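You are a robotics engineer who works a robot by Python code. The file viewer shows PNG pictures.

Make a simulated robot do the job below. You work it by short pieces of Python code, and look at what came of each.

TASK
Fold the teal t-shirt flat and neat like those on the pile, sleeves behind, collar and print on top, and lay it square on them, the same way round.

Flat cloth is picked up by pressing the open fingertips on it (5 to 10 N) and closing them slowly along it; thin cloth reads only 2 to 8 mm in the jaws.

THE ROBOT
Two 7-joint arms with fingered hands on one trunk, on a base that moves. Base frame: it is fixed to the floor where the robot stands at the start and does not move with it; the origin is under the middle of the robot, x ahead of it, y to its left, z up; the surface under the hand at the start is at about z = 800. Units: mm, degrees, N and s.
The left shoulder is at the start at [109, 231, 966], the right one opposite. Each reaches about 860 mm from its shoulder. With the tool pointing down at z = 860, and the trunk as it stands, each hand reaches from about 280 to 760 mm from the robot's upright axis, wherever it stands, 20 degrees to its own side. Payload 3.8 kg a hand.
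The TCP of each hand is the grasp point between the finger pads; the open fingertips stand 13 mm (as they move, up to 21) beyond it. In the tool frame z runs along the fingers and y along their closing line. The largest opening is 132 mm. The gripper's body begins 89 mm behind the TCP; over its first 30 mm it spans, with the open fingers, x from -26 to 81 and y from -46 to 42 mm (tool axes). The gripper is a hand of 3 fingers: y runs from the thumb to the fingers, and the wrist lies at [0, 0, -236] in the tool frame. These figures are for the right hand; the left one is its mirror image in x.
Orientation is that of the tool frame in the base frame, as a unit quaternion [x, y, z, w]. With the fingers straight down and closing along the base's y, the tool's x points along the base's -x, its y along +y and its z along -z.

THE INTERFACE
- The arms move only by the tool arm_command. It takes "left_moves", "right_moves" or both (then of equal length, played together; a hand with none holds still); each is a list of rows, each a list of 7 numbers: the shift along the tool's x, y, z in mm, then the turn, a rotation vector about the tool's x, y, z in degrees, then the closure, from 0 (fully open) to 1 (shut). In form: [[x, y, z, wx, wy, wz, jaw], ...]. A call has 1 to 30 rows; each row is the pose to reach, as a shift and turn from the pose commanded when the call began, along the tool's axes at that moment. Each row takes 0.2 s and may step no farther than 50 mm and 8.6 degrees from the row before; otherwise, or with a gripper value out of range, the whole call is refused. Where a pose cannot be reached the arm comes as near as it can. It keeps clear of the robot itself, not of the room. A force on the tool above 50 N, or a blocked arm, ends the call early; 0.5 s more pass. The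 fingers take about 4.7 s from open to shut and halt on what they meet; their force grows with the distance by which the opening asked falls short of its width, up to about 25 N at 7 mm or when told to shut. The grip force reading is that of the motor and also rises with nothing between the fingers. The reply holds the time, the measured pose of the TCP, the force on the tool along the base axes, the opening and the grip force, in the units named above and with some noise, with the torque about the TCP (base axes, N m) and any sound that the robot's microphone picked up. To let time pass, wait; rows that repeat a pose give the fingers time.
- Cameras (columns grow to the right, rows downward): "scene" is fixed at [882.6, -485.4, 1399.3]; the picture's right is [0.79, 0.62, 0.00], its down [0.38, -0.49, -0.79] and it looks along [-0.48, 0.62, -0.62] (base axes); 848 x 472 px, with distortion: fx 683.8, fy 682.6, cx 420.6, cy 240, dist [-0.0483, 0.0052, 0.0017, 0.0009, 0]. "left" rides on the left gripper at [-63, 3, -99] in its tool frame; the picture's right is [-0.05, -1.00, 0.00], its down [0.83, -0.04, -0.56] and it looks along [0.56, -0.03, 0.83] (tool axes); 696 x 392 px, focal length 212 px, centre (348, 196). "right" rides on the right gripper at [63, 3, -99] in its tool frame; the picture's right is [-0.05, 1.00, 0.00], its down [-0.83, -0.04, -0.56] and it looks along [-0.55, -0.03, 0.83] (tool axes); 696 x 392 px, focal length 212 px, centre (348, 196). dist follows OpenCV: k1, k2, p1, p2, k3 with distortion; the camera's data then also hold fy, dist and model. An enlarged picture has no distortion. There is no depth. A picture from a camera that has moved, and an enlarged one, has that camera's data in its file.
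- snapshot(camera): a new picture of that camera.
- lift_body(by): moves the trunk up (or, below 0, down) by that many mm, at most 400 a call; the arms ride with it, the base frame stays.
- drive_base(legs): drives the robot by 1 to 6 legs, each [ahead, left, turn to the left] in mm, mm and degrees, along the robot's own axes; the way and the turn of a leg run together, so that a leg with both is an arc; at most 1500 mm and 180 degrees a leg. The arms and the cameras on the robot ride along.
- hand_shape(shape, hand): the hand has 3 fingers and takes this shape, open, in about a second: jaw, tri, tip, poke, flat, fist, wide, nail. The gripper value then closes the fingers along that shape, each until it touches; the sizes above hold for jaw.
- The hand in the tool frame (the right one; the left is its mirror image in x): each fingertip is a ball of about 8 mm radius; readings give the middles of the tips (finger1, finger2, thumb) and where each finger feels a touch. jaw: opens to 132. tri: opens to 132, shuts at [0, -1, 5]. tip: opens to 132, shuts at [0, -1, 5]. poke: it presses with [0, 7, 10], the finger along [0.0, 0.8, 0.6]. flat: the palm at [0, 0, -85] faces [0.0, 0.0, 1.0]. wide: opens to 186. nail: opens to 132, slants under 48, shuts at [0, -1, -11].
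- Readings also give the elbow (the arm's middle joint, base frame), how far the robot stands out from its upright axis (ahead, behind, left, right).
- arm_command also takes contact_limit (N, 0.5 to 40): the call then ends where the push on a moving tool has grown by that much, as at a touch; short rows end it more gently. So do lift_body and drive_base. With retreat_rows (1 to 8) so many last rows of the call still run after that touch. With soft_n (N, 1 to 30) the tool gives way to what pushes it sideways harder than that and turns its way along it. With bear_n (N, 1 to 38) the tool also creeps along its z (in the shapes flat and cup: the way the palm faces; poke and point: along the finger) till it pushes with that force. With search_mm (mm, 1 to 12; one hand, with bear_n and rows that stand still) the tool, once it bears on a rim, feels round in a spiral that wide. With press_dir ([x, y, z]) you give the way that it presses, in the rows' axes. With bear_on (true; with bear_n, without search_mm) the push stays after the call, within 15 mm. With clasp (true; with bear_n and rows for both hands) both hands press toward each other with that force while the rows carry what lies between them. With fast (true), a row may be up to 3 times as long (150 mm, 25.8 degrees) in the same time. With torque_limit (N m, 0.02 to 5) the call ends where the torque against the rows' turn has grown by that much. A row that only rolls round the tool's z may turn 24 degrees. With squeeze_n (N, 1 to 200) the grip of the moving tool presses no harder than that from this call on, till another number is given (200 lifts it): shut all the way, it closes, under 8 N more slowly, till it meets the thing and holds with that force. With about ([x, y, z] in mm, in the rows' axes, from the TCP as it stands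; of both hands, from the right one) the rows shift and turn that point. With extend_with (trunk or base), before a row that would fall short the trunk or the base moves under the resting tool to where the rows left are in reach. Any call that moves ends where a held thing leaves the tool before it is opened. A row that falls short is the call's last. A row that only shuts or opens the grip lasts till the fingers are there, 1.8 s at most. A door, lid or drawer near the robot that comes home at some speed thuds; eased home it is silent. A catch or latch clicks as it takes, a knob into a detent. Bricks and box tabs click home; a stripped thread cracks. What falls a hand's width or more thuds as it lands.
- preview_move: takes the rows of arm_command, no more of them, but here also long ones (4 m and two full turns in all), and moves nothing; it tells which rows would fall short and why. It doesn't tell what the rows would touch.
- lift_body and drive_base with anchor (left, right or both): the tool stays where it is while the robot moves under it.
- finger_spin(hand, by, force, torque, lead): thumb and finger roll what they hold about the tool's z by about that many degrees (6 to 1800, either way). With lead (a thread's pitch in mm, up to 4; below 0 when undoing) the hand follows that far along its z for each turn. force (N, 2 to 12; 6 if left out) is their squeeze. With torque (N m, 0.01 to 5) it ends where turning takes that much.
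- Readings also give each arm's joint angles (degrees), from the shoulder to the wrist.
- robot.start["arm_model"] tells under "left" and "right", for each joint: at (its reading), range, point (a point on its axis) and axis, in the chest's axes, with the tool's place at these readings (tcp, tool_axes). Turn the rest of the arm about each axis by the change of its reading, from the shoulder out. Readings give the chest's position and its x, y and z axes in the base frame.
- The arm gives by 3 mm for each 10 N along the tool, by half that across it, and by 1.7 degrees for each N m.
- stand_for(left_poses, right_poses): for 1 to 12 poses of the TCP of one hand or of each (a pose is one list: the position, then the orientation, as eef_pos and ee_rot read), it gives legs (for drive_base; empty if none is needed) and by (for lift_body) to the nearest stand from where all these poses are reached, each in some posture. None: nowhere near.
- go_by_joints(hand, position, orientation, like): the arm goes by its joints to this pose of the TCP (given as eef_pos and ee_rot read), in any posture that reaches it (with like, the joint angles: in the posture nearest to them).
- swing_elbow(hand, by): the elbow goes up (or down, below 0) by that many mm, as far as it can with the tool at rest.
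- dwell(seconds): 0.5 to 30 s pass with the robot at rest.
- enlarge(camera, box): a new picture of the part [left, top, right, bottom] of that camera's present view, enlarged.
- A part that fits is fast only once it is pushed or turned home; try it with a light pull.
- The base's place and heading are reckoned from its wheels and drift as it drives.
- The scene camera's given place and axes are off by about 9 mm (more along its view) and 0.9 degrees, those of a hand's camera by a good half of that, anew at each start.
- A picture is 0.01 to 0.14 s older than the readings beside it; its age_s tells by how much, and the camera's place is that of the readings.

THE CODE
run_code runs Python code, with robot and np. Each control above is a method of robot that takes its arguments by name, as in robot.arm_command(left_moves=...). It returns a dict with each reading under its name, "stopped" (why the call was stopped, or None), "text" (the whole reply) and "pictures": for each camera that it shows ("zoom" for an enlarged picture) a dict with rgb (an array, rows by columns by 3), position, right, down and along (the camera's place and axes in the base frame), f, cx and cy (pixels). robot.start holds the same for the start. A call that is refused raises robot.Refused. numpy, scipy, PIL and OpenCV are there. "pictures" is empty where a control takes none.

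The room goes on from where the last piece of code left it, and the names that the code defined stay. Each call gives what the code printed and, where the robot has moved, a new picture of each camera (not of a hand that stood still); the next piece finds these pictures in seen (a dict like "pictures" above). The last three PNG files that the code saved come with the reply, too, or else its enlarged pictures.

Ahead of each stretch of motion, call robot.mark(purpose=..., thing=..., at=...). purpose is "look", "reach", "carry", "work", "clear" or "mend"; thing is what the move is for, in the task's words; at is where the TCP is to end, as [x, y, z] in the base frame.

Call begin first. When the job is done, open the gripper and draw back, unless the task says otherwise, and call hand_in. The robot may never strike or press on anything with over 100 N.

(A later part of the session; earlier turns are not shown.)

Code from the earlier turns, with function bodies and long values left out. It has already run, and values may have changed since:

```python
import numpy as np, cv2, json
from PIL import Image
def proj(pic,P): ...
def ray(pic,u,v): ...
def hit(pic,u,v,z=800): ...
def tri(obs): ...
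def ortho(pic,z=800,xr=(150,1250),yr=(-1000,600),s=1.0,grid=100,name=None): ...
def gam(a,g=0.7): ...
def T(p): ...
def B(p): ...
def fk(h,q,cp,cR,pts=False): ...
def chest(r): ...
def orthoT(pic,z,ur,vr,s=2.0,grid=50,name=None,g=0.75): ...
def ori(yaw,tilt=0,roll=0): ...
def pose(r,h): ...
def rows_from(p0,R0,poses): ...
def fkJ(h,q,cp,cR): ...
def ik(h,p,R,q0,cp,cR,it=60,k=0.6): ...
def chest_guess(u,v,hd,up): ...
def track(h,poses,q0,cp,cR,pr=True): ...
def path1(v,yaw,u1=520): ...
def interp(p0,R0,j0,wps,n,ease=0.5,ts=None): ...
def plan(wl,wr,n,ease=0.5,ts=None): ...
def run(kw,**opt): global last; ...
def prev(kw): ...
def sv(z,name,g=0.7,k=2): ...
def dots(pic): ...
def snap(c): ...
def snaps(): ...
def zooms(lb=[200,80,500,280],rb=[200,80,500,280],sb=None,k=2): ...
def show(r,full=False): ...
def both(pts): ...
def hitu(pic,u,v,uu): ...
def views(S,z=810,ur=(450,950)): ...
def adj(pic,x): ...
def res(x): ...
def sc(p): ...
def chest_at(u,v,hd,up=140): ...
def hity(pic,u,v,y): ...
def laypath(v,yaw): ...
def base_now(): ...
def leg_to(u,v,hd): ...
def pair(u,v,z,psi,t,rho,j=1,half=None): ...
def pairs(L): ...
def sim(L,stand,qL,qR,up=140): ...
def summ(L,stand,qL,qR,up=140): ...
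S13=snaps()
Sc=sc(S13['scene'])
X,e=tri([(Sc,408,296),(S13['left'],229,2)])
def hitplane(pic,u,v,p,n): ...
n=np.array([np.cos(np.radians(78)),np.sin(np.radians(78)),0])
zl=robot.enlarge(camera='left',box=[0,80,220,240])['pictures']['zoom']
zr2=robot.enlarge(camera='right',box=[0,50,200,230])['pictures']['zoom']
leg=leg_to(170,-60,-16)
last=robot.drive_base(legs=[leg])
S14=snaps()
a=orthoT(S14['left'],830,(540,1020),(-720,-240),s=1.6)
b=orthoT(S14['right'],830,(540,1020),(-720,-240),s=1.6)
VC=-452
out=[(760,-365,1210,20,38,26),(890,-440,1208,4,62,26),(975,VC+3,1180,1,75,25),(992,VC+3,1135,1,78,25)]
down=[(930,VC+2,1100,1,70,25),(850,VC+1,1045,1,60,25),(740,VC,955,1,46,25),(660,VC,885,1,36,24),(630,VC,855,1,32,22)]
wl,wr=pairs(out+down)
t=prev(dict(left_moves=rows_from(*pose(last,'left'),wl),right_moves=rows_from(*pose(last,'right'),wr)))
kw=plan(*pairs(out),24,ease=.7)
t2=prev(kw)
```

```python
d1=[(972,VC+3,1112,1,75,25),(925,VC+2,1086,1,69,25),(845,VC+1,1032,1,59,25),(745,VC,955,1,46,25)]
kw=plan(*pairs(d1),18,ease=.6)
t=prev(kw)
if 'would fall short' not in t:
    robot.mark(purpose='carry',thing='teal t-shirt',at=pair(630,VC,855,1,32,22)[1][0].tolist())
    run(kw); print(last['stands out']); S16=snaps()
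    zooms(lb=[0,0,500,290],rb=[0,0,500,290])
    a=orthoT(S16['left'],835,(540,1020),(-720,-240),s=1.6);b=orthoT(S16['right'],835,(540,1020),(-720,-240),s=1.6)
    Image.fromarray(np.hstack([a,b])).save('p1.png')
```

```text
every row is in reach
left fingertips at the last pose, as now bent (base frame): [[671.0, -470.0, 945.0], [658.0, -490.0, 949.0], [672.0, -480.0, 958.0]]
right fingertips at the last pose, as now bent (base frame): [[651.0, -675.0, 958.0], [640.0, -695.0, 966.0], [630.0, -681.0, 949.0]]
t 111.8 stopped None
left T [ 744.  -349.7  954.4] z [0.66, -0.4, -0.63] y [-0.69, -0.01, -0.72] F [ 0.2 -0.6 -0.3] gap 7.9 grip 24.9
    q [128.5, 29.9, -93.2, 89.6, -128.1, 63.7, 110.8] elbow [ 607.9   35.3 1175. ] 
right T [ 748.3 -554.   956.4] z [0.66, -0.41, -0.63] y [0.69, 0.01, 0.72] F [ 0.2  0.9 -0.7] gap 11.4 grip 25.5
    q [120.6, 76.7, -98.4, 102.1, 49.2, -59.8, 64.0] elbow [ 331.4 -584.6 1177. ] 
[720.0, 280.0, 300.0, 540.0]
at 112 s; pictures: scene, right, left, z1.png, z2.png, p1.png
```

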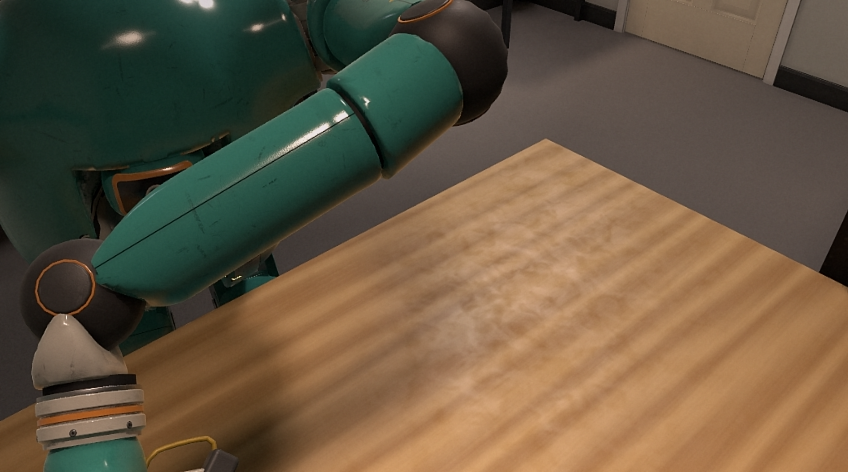

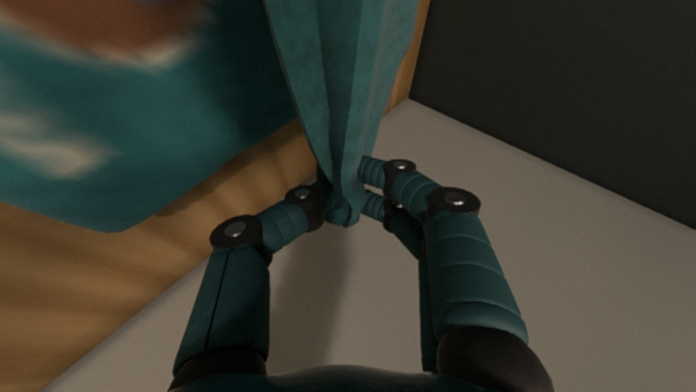

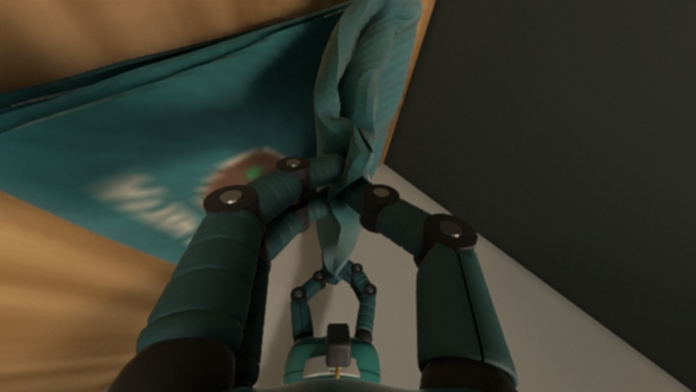

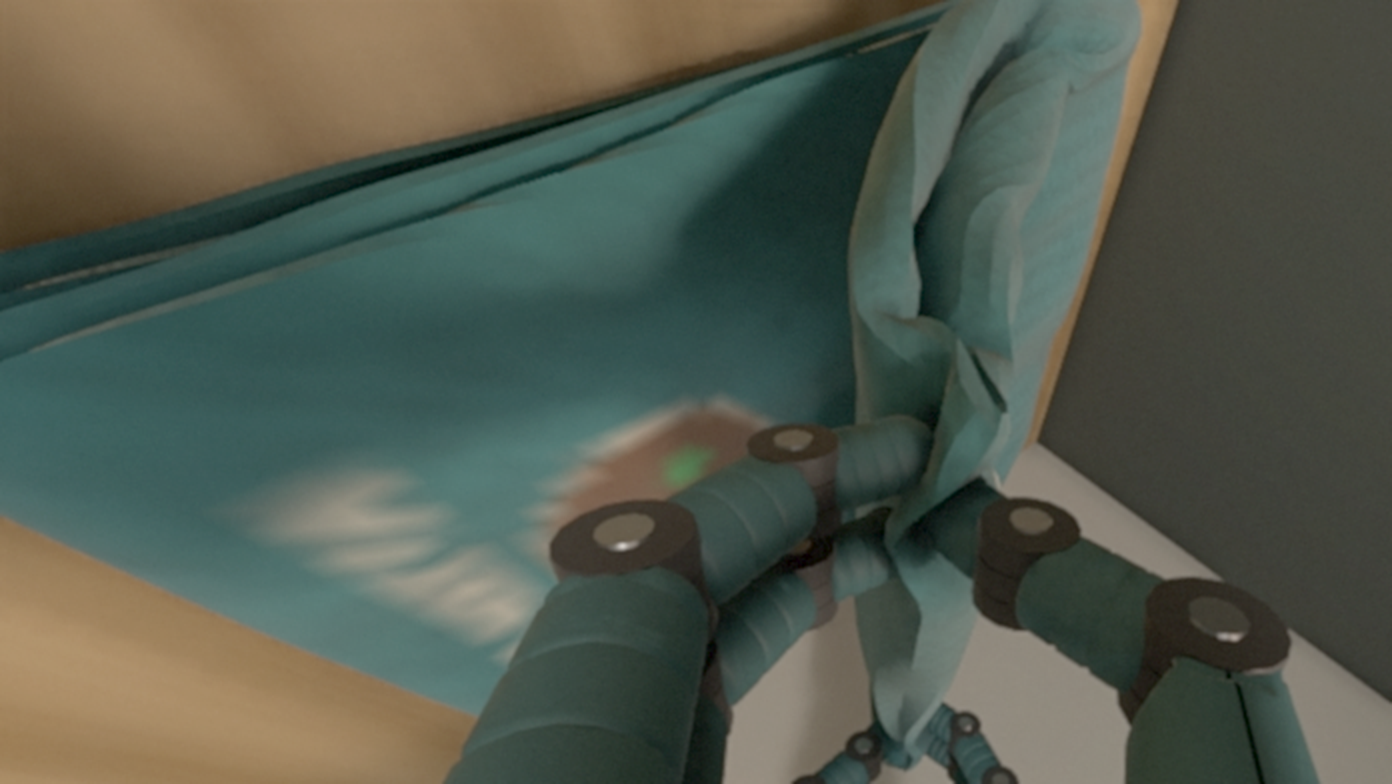

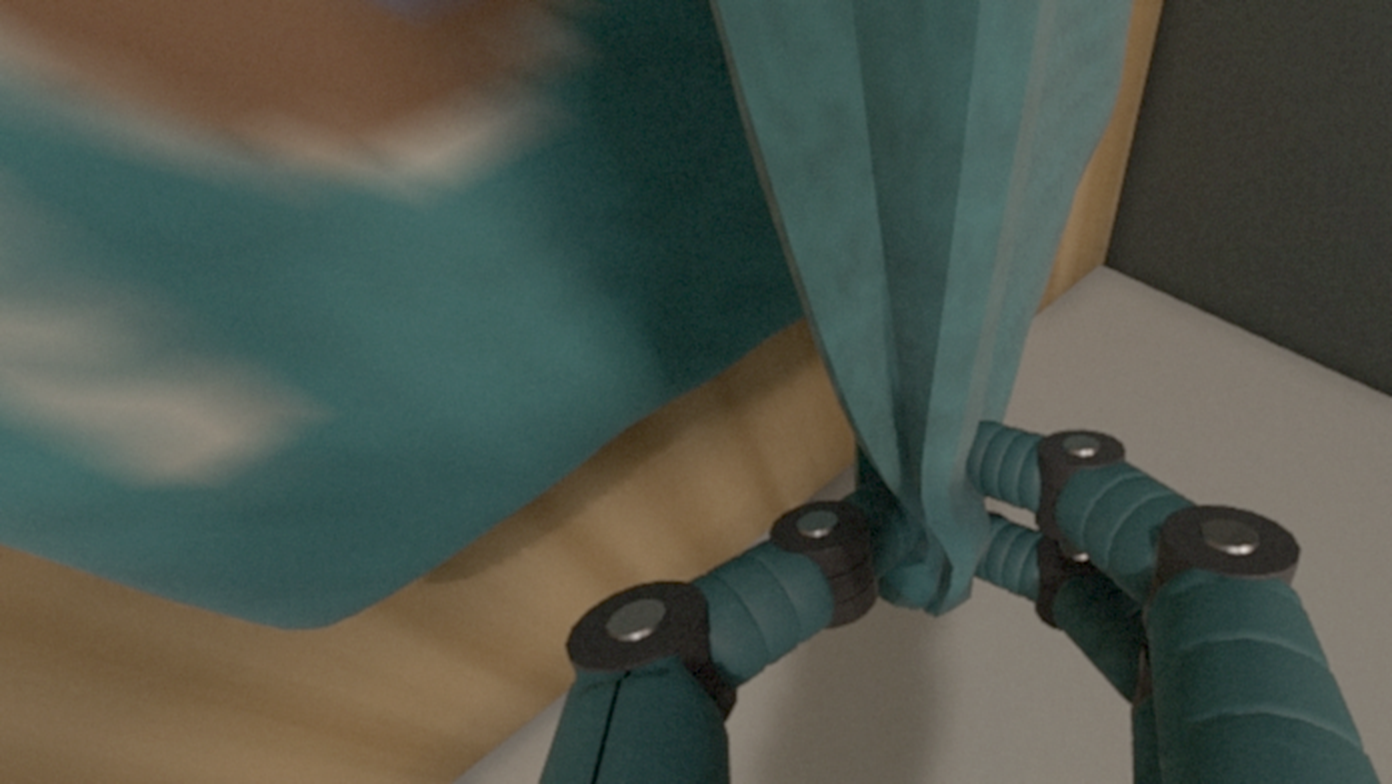

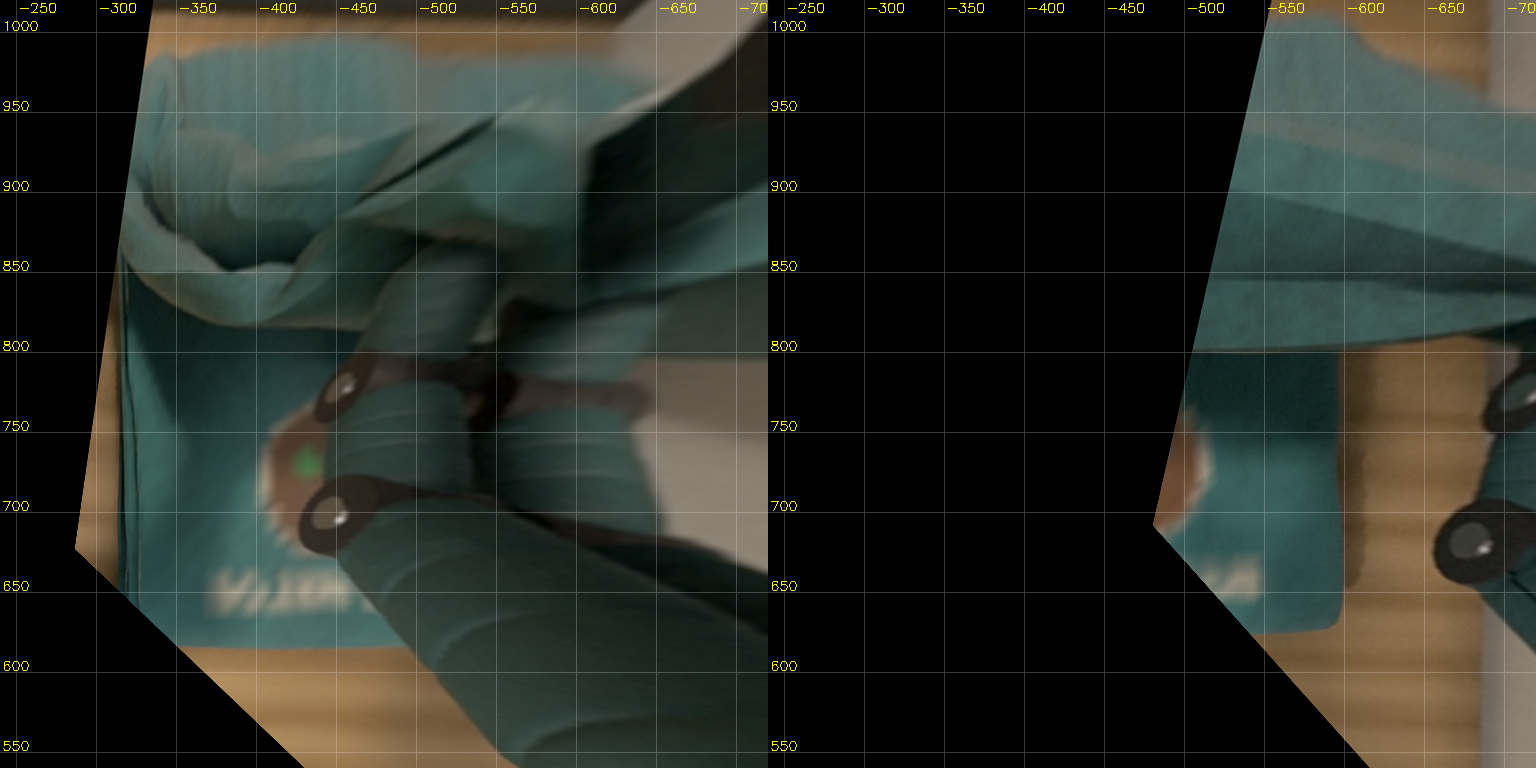

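```python
VC=-455
d2=[(675,VC,895,1,37,23),(640,VC,860,1,33,20)]
kw=plan(*pairs(d2),11,ease=.7)
t=prev(kw)
if 'would fall short' not in t:
    run(kw); print(last['stands out']); S17=snaps()
    zooms(lb=[100,0,600,290],rb=[100,0,600,290])
    a=orthoT(S17['left'],845,(540,1020),(-720,-240),s=1.6);b=orthoT(S17['right'],845,(540,1020),(-720,-240),s=1.6)
    Image.fromarray(np.hstack([a,b])).save('p1.png')
```

```text
every row is in reach
left fingertips at the last pose, as now bent (base frame): [[564.0, -452.0, 851.0], [554.0, -474.0, 855.0], [568.0, -463.0, 863.0]]
right fingertips at the last pose, as now bent (base frame): [[543.0, -658.0, 859.0], [536.0, -679.0, 867.0], [522.0, -665.0, 853.0]]
t 114.7 stopped None
left T [ 638.4 -352.   859.6] z [0.52, -0.34, -0.78] y [-0.84, -0.01, -0.55] F [ 0.4 -0.2  0. ] gap 7.8 grip 25.2
    q [124.0, 21.9, -93.3, 94.7, -123.2, 69.3, 122.1] elbow [ 600.1   -0.9 1136.9] 
right T [ 642.7 -557.6  861.8] z [0.52, -0.33, -0.79] y [0.84, 0.02, 0.54] F [ 2.4 -1.   3.9] gap 10.9 grip 24.5
    q [115.8, 86.7, -103.7, 115.3, 53.0, -57.4, 59.7] elbow [ 277.7 -609.6 1164.9] 
[620.0, 280.0, 300.0, 580.0]
at 116 s; pictures: scene, right, left, z1.png, z2.png, p1.png
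```

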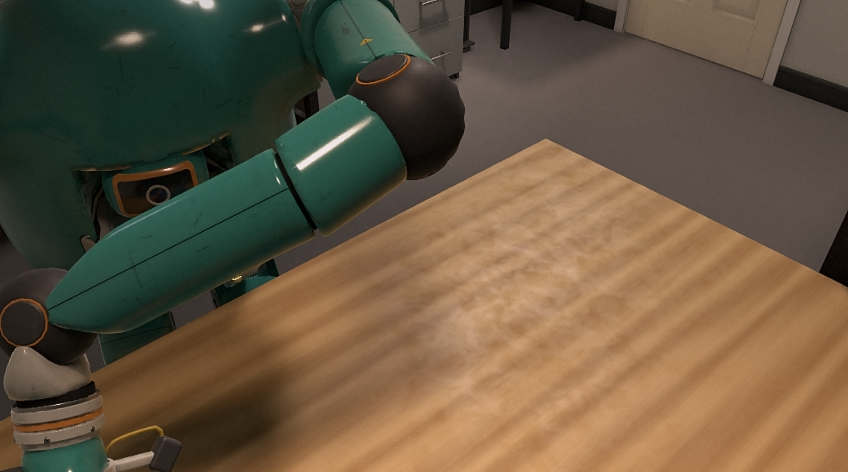

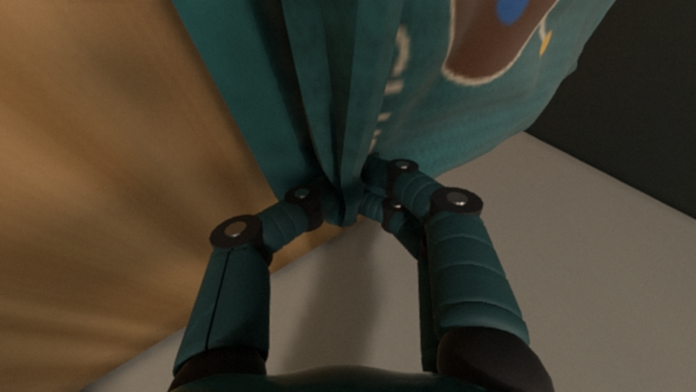

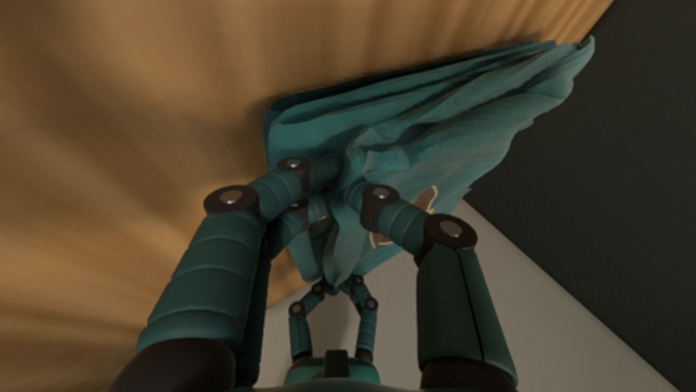

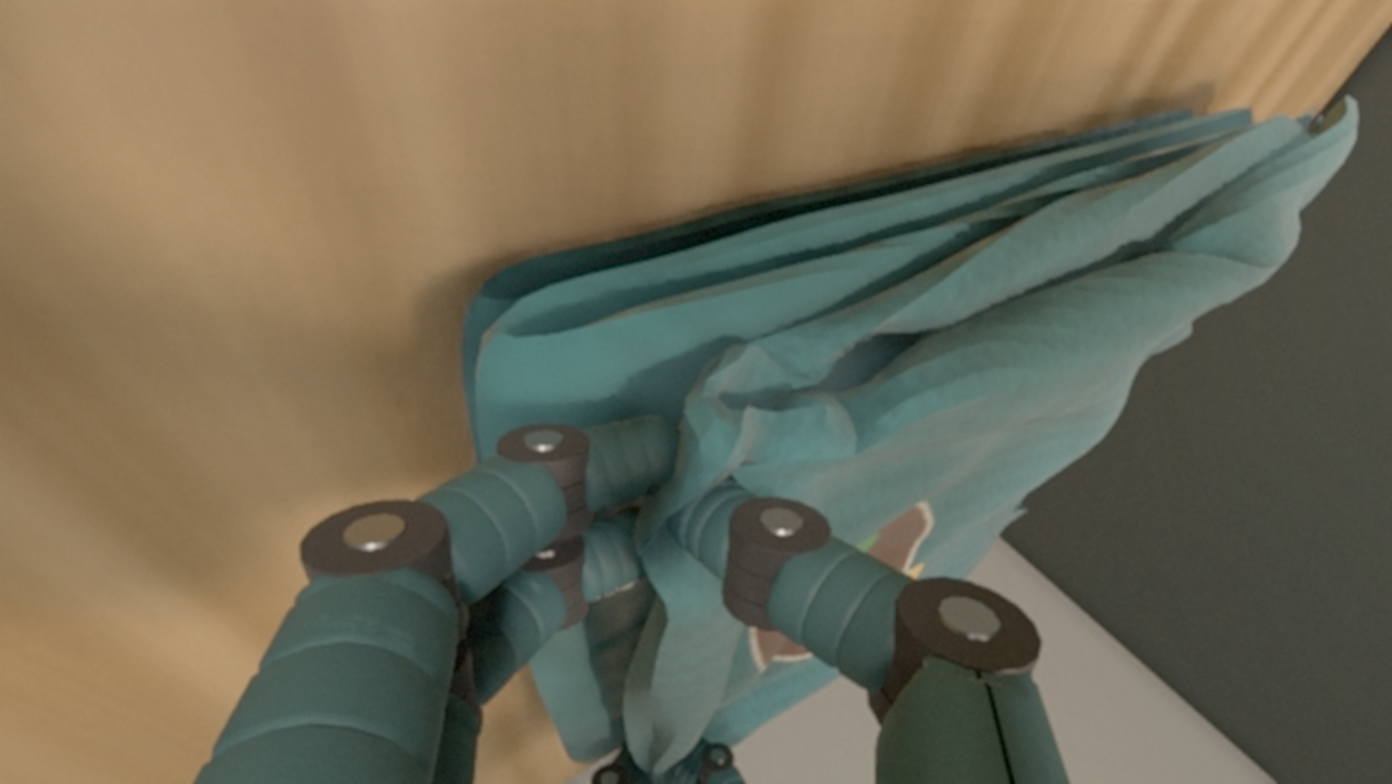

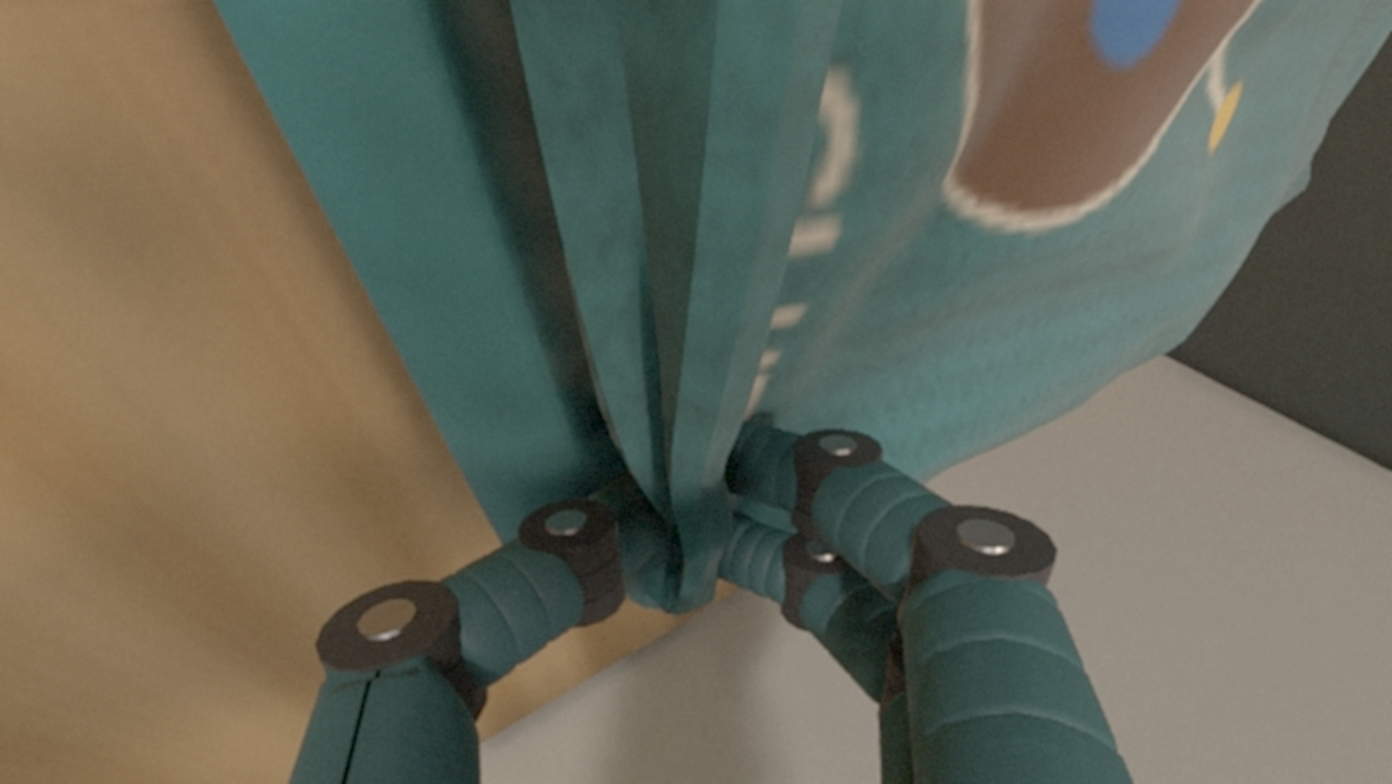

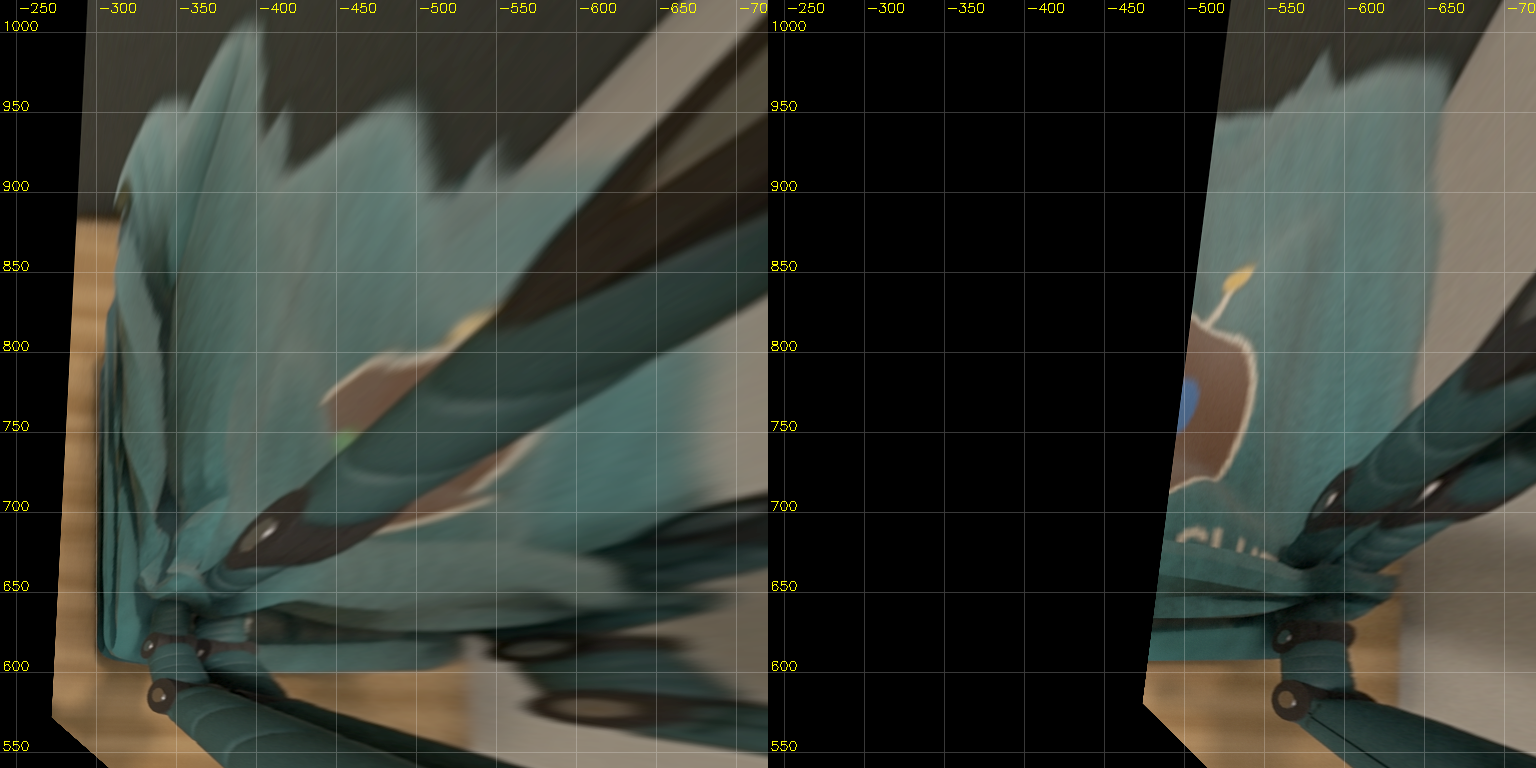

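```python
a,b=pair(626,VC+1,860,1,33,18); b=(b[0]+[0,0,5],b[1],1)
run(plan([a],[b],4))
robot.mark(purpose='clear',thing='teal t-shirt',at=B([590,-520,990]).tolist())
def P2(u,z,t,rho,j,dv=0,dz=5):
    a,b=pair(u,VC+1+dv,z,1,t,rho,j); return a,(b[0]+[0,0,dz],b[1],j)
W=[P2(624,865,32,18,.8),P2(610,888,28,18,.7,3),P2(600,935,24,18,.6,15)]
kw=plan([w[0] for w in W],[w[1] for w in W],12,ts=[.4,.68,1],ease=0)
t=prev(kw)
if 'would fall short' not in t:
    run(kw); S18=snaps()
    zooms(lb=[200,0,650,290],rb=[200,0,650,290])
    a=orthoT(S18['left'],855,(540,1020),(-720,-240),s=1.6);b=orthoT(S18['right'],855,(540,1020),(-720,-240),s=1.6)
    Image.fromarray(np.hstack([a,b])).save('p1.png')
```

```text
t 116.9 stopped None
left T [ 623.9 -351.7  860.4] z [0.52, -0.3, -0.8] y [-0.84, -0.01, -0.54] F [ 0.2 -0.1 -0.4] gap 7.8 grip 25.3
    q [124.9, 20.0, -92.8, 94.6, -121.3, 72.5, 123.3] elbow [ 594.1  -10.9 1139. ] 
right T [ 627.  -556.2  863.6] z [0.52, -0.3, -0.8] y [0.84, 0.01, 0.54] F [ 1.9 -0.   1.4] gap 10.9 grip 25.4
    q [115.7, 90.1, -103.4, 118.2, 53.9, -56.0, 58.6] elbow [ 259.3 -614.1 1167.1] 
every row is in reach
left fingertips at the last pose, as now bent (base frame): [[526.0, -429.0, 927.0], [517.0, -451.0, 931.0], [532.0, -441.0, 937.0]]
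right fingertips at the last pose, as now bent (base frame): [[508.0, -635.0, 938.0], [500.0, -656.0, 944.0], [484.0, -641.0, 934.0]]
t 120.0 stopped None
left T [ 598.4 -336.6  934.6] z [0.39, -0.3, -0.87] y [-0.91, -0.01, -0.41] F [-0.4 -0.2 -0.3] gap 51.0 grip 0.1
    q [130.0, 26.4, -83.8, 97.7, -105.3, 75.5, 116.9] elbow [ 598.3   15.2 1181.1] 
right T [ 601.8 -541.9  939.6] z [0.39, -0.3, -0.87] y [0.92, 0.02, 0.4] F [ 0.1 -0.2 -0.3] gap 51.9 grip 0.0
    q [129.5, 91.9, -102.0, 118.3, 75.0, -70.7, 44.2] elbow [ 249.9 -607.5 1198.1]
at 120 s; pictures: scene, right, left, z1.png, z2.png, p1.png
```

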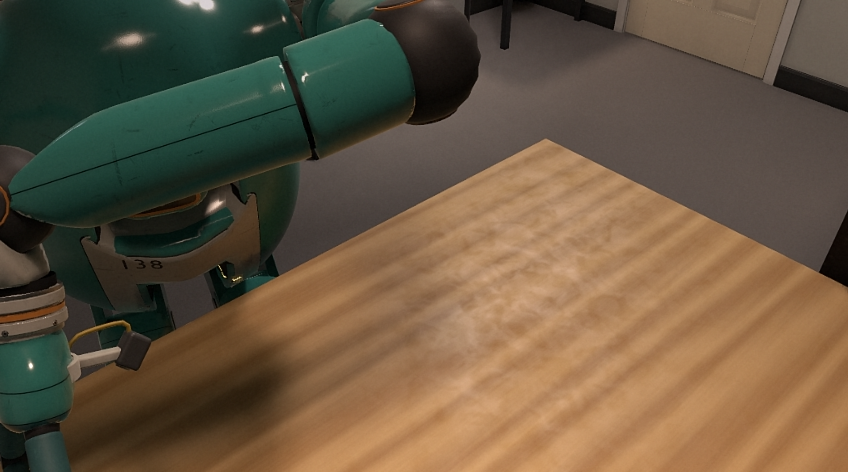

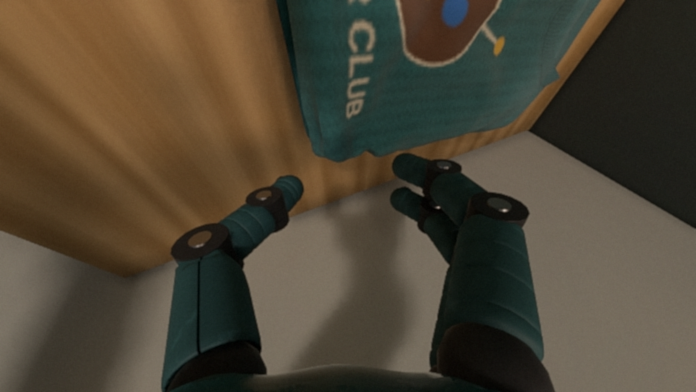

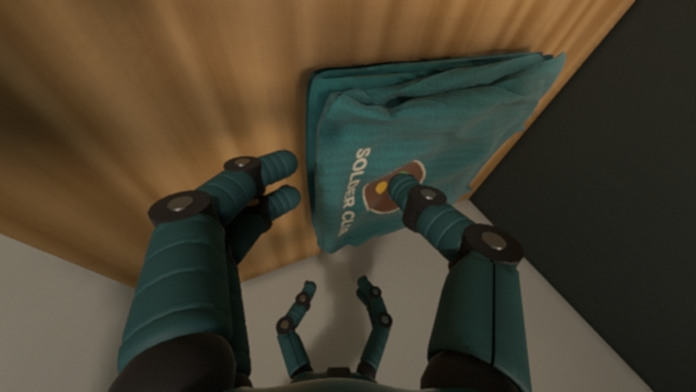

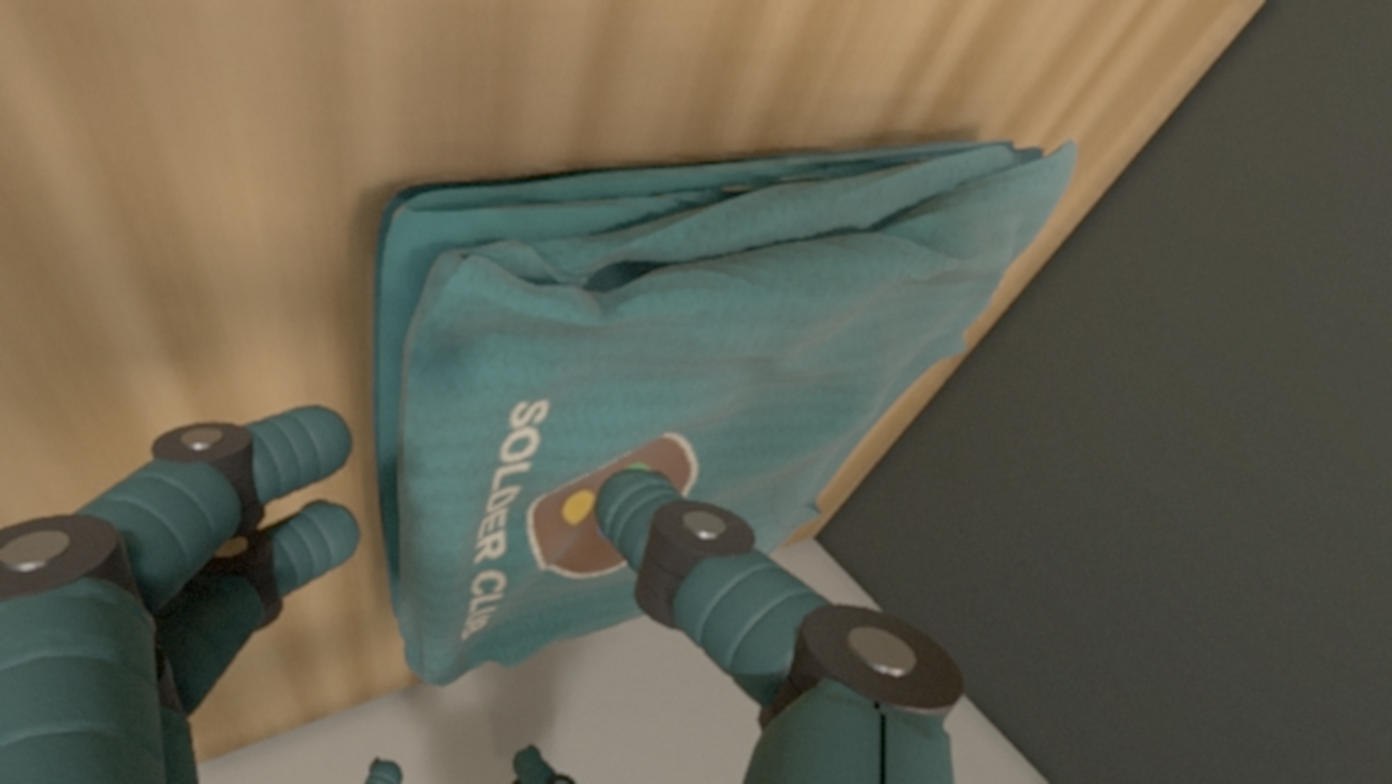

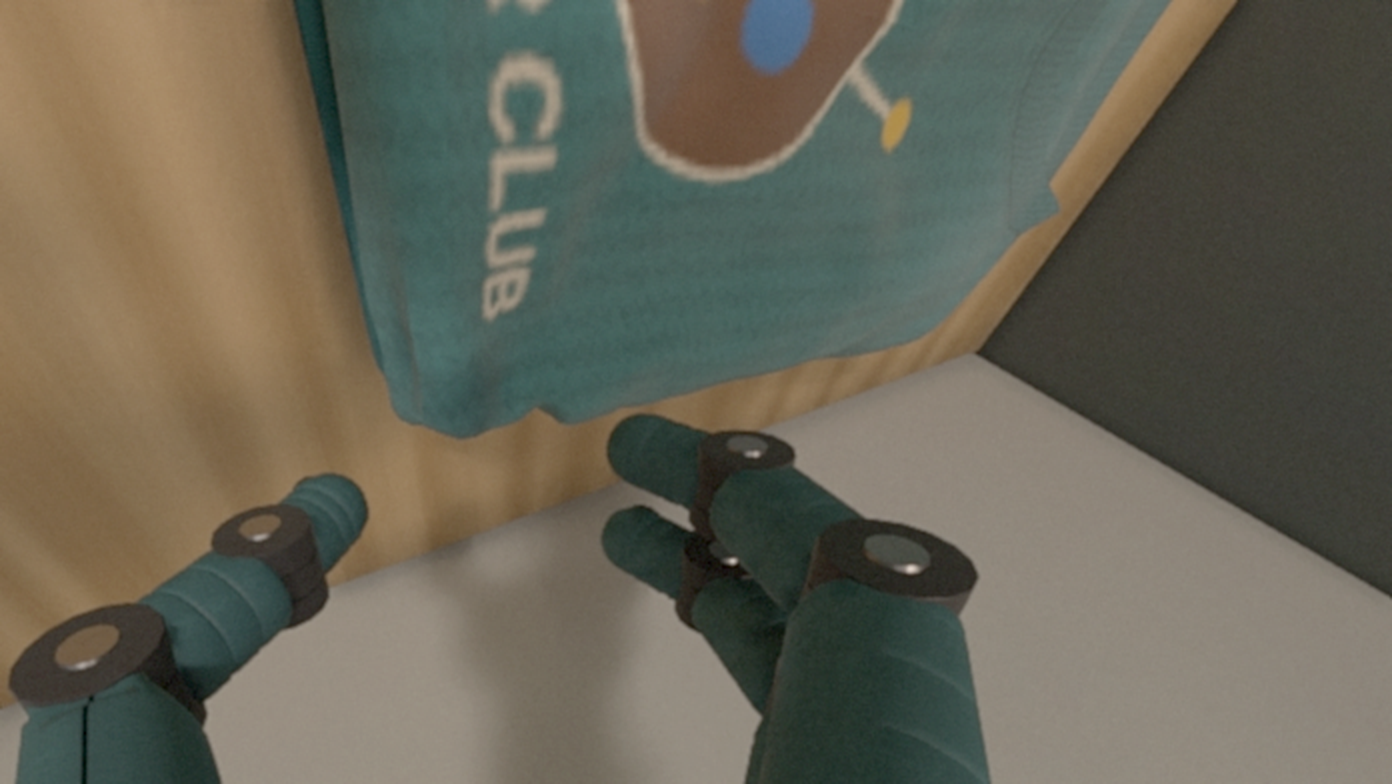

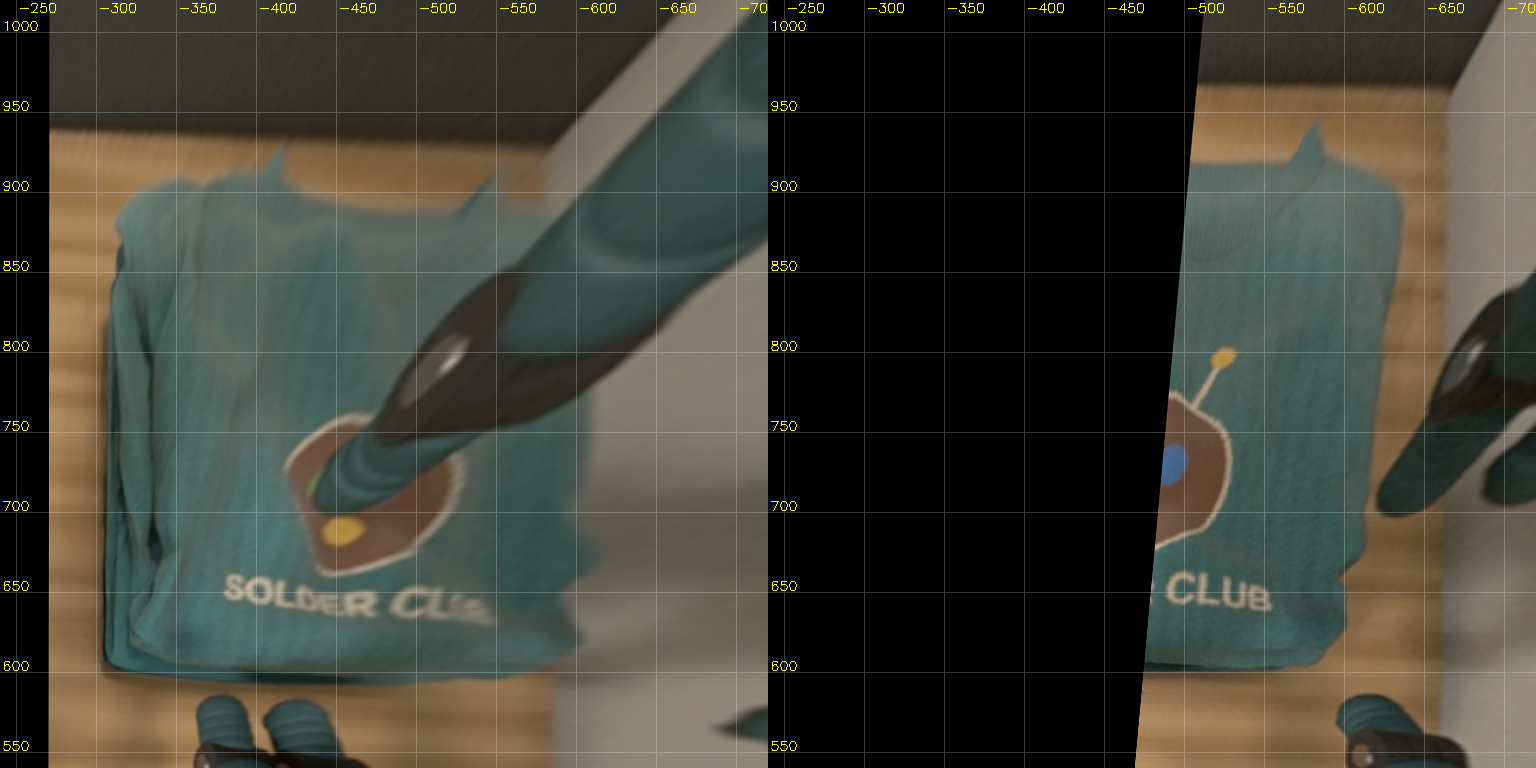

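```python
wl=[(B([680,-290,1020]),ori(180,20,-10),.3),(B([745,-265,1090]),ori(180,12,-5),0)]
wr=[(B([590,-510,1020]),ori(35,18,-14),.3),(B([590,-465,1090]),ori(80,10,-8),0)]
cp,cR=chest(last)
a=track('left',wl,last['left_joint angles'],cp,cR); b=track('right',wr,last['right_joint angles'],cp,cR)
def segd(P,Q):
    s=np.linspace(0,1,25)[:,None]
    A=np.vstack([P[i]+s*(P[i+1]-P[i]) for i in range(len(P)-1)]);Bq=np.vstack([Q[i]+s*(Q[i+1]-Q[i]) for i in range(len(Q)-1)])
    return np.linalg.norm(A[:,None]-Bq[None],axis=2).min()
print([round(segd(np.vstack([x[3][3:],w1[0]]),np.vstack([y[3][3:],w2[0]]))) for x,y,w1,w2 in zip(a,b,wl,wr)])
kw=plan(wl,wr,16,ease=.5)
t=prev(kw)
if 'would fall short' not in t and min(T(y[3][3])[1] for y in b)>-625:
    robot.mark(purpose='clear',thing='teal t-shirt',at=wr[-1][0].tolist())
    run(kw); S19=snaps()
    zl=robot.enlarge(camera='left',box=[190,90,510,330])['pictures']['zoom']; zr3=robot.enlarge(camera='right',box=[190,90,510,330])['pictures']['zoom']
    sv(zl,'z1.png',.6,2);sv(zr3,'z2.png',.6,2)
    a=orthoT(zl,850,(540,1020),(-720,-240),s=1.6);b=orthoT(zr3,850,(540,1020),(-720,-240),s=1.6)
    Image.fromarray(np.hstack([a,b])).save('p1.png')
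```

```text
l [ 680. -290. 1020.] [136.  34. -81.  83. -88.  83.  94.] err 0 margin 32 elbow [ 597.   50. 1222.]
l [ 745. -265. 1090.] [142.  28. -85.  50. -75.  93.  69.] err 0 margin 22 elbow [ 574.   18. 1245.]
r [ 590. -510. 1020.] [124.  89. -78. 113.  89. -89.   2.] err 0 margin 26 elbow [ 264. -604. 1198.]
r [ 590. -465. 1090.] [ 135.   80.  -80.   99.  104. -101.  -46.] err 0 margin 14 elbow [ 303. -576. 1232.]
[219, 238]
every row is in reach
left fingertips at the last pose, as now bent (base frame): [[655.0, -378.0, 1077.0], [650.0, -401.0, 1079.0], [719.0, -401.0, 1093.0]]
right fingertips at the last pose, as now bent (base frame): [[498.0, -530.0, 1079.0], [520.0, -538.0, 1084.0], [483.0, -597.0, 1090.0]]
t 123.7 stopped None
left T [ 744.6 -263.8 1089.9] z [0.2, -0.09, -0.98] y [-0.98, -0.0, -0.2] F [-0.2 -0.2 -0.3] gap 131.2 grip 0.1
    q [138.1, 27.9, -76.4, 50.5, -81.8, 96.9, 69.5] elbow [ 580.3   18.  1232. ] 
right T [ 590.3 -464.8 1090.7] z [0.18, -0.14, -0.97] y [0.2, 0.97, -0.11] F [-0.  -0.3 -0.1] gap 132.0 grip 0.0
    q [143.8, 80.8, -91.2, 99.7, 106.2, -96.4, -47.2] elbow [ 292.7 -570.3 1252. ]
at 124 s; pictures: scene, right, left, z1.png, z2.png, p1.png
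```

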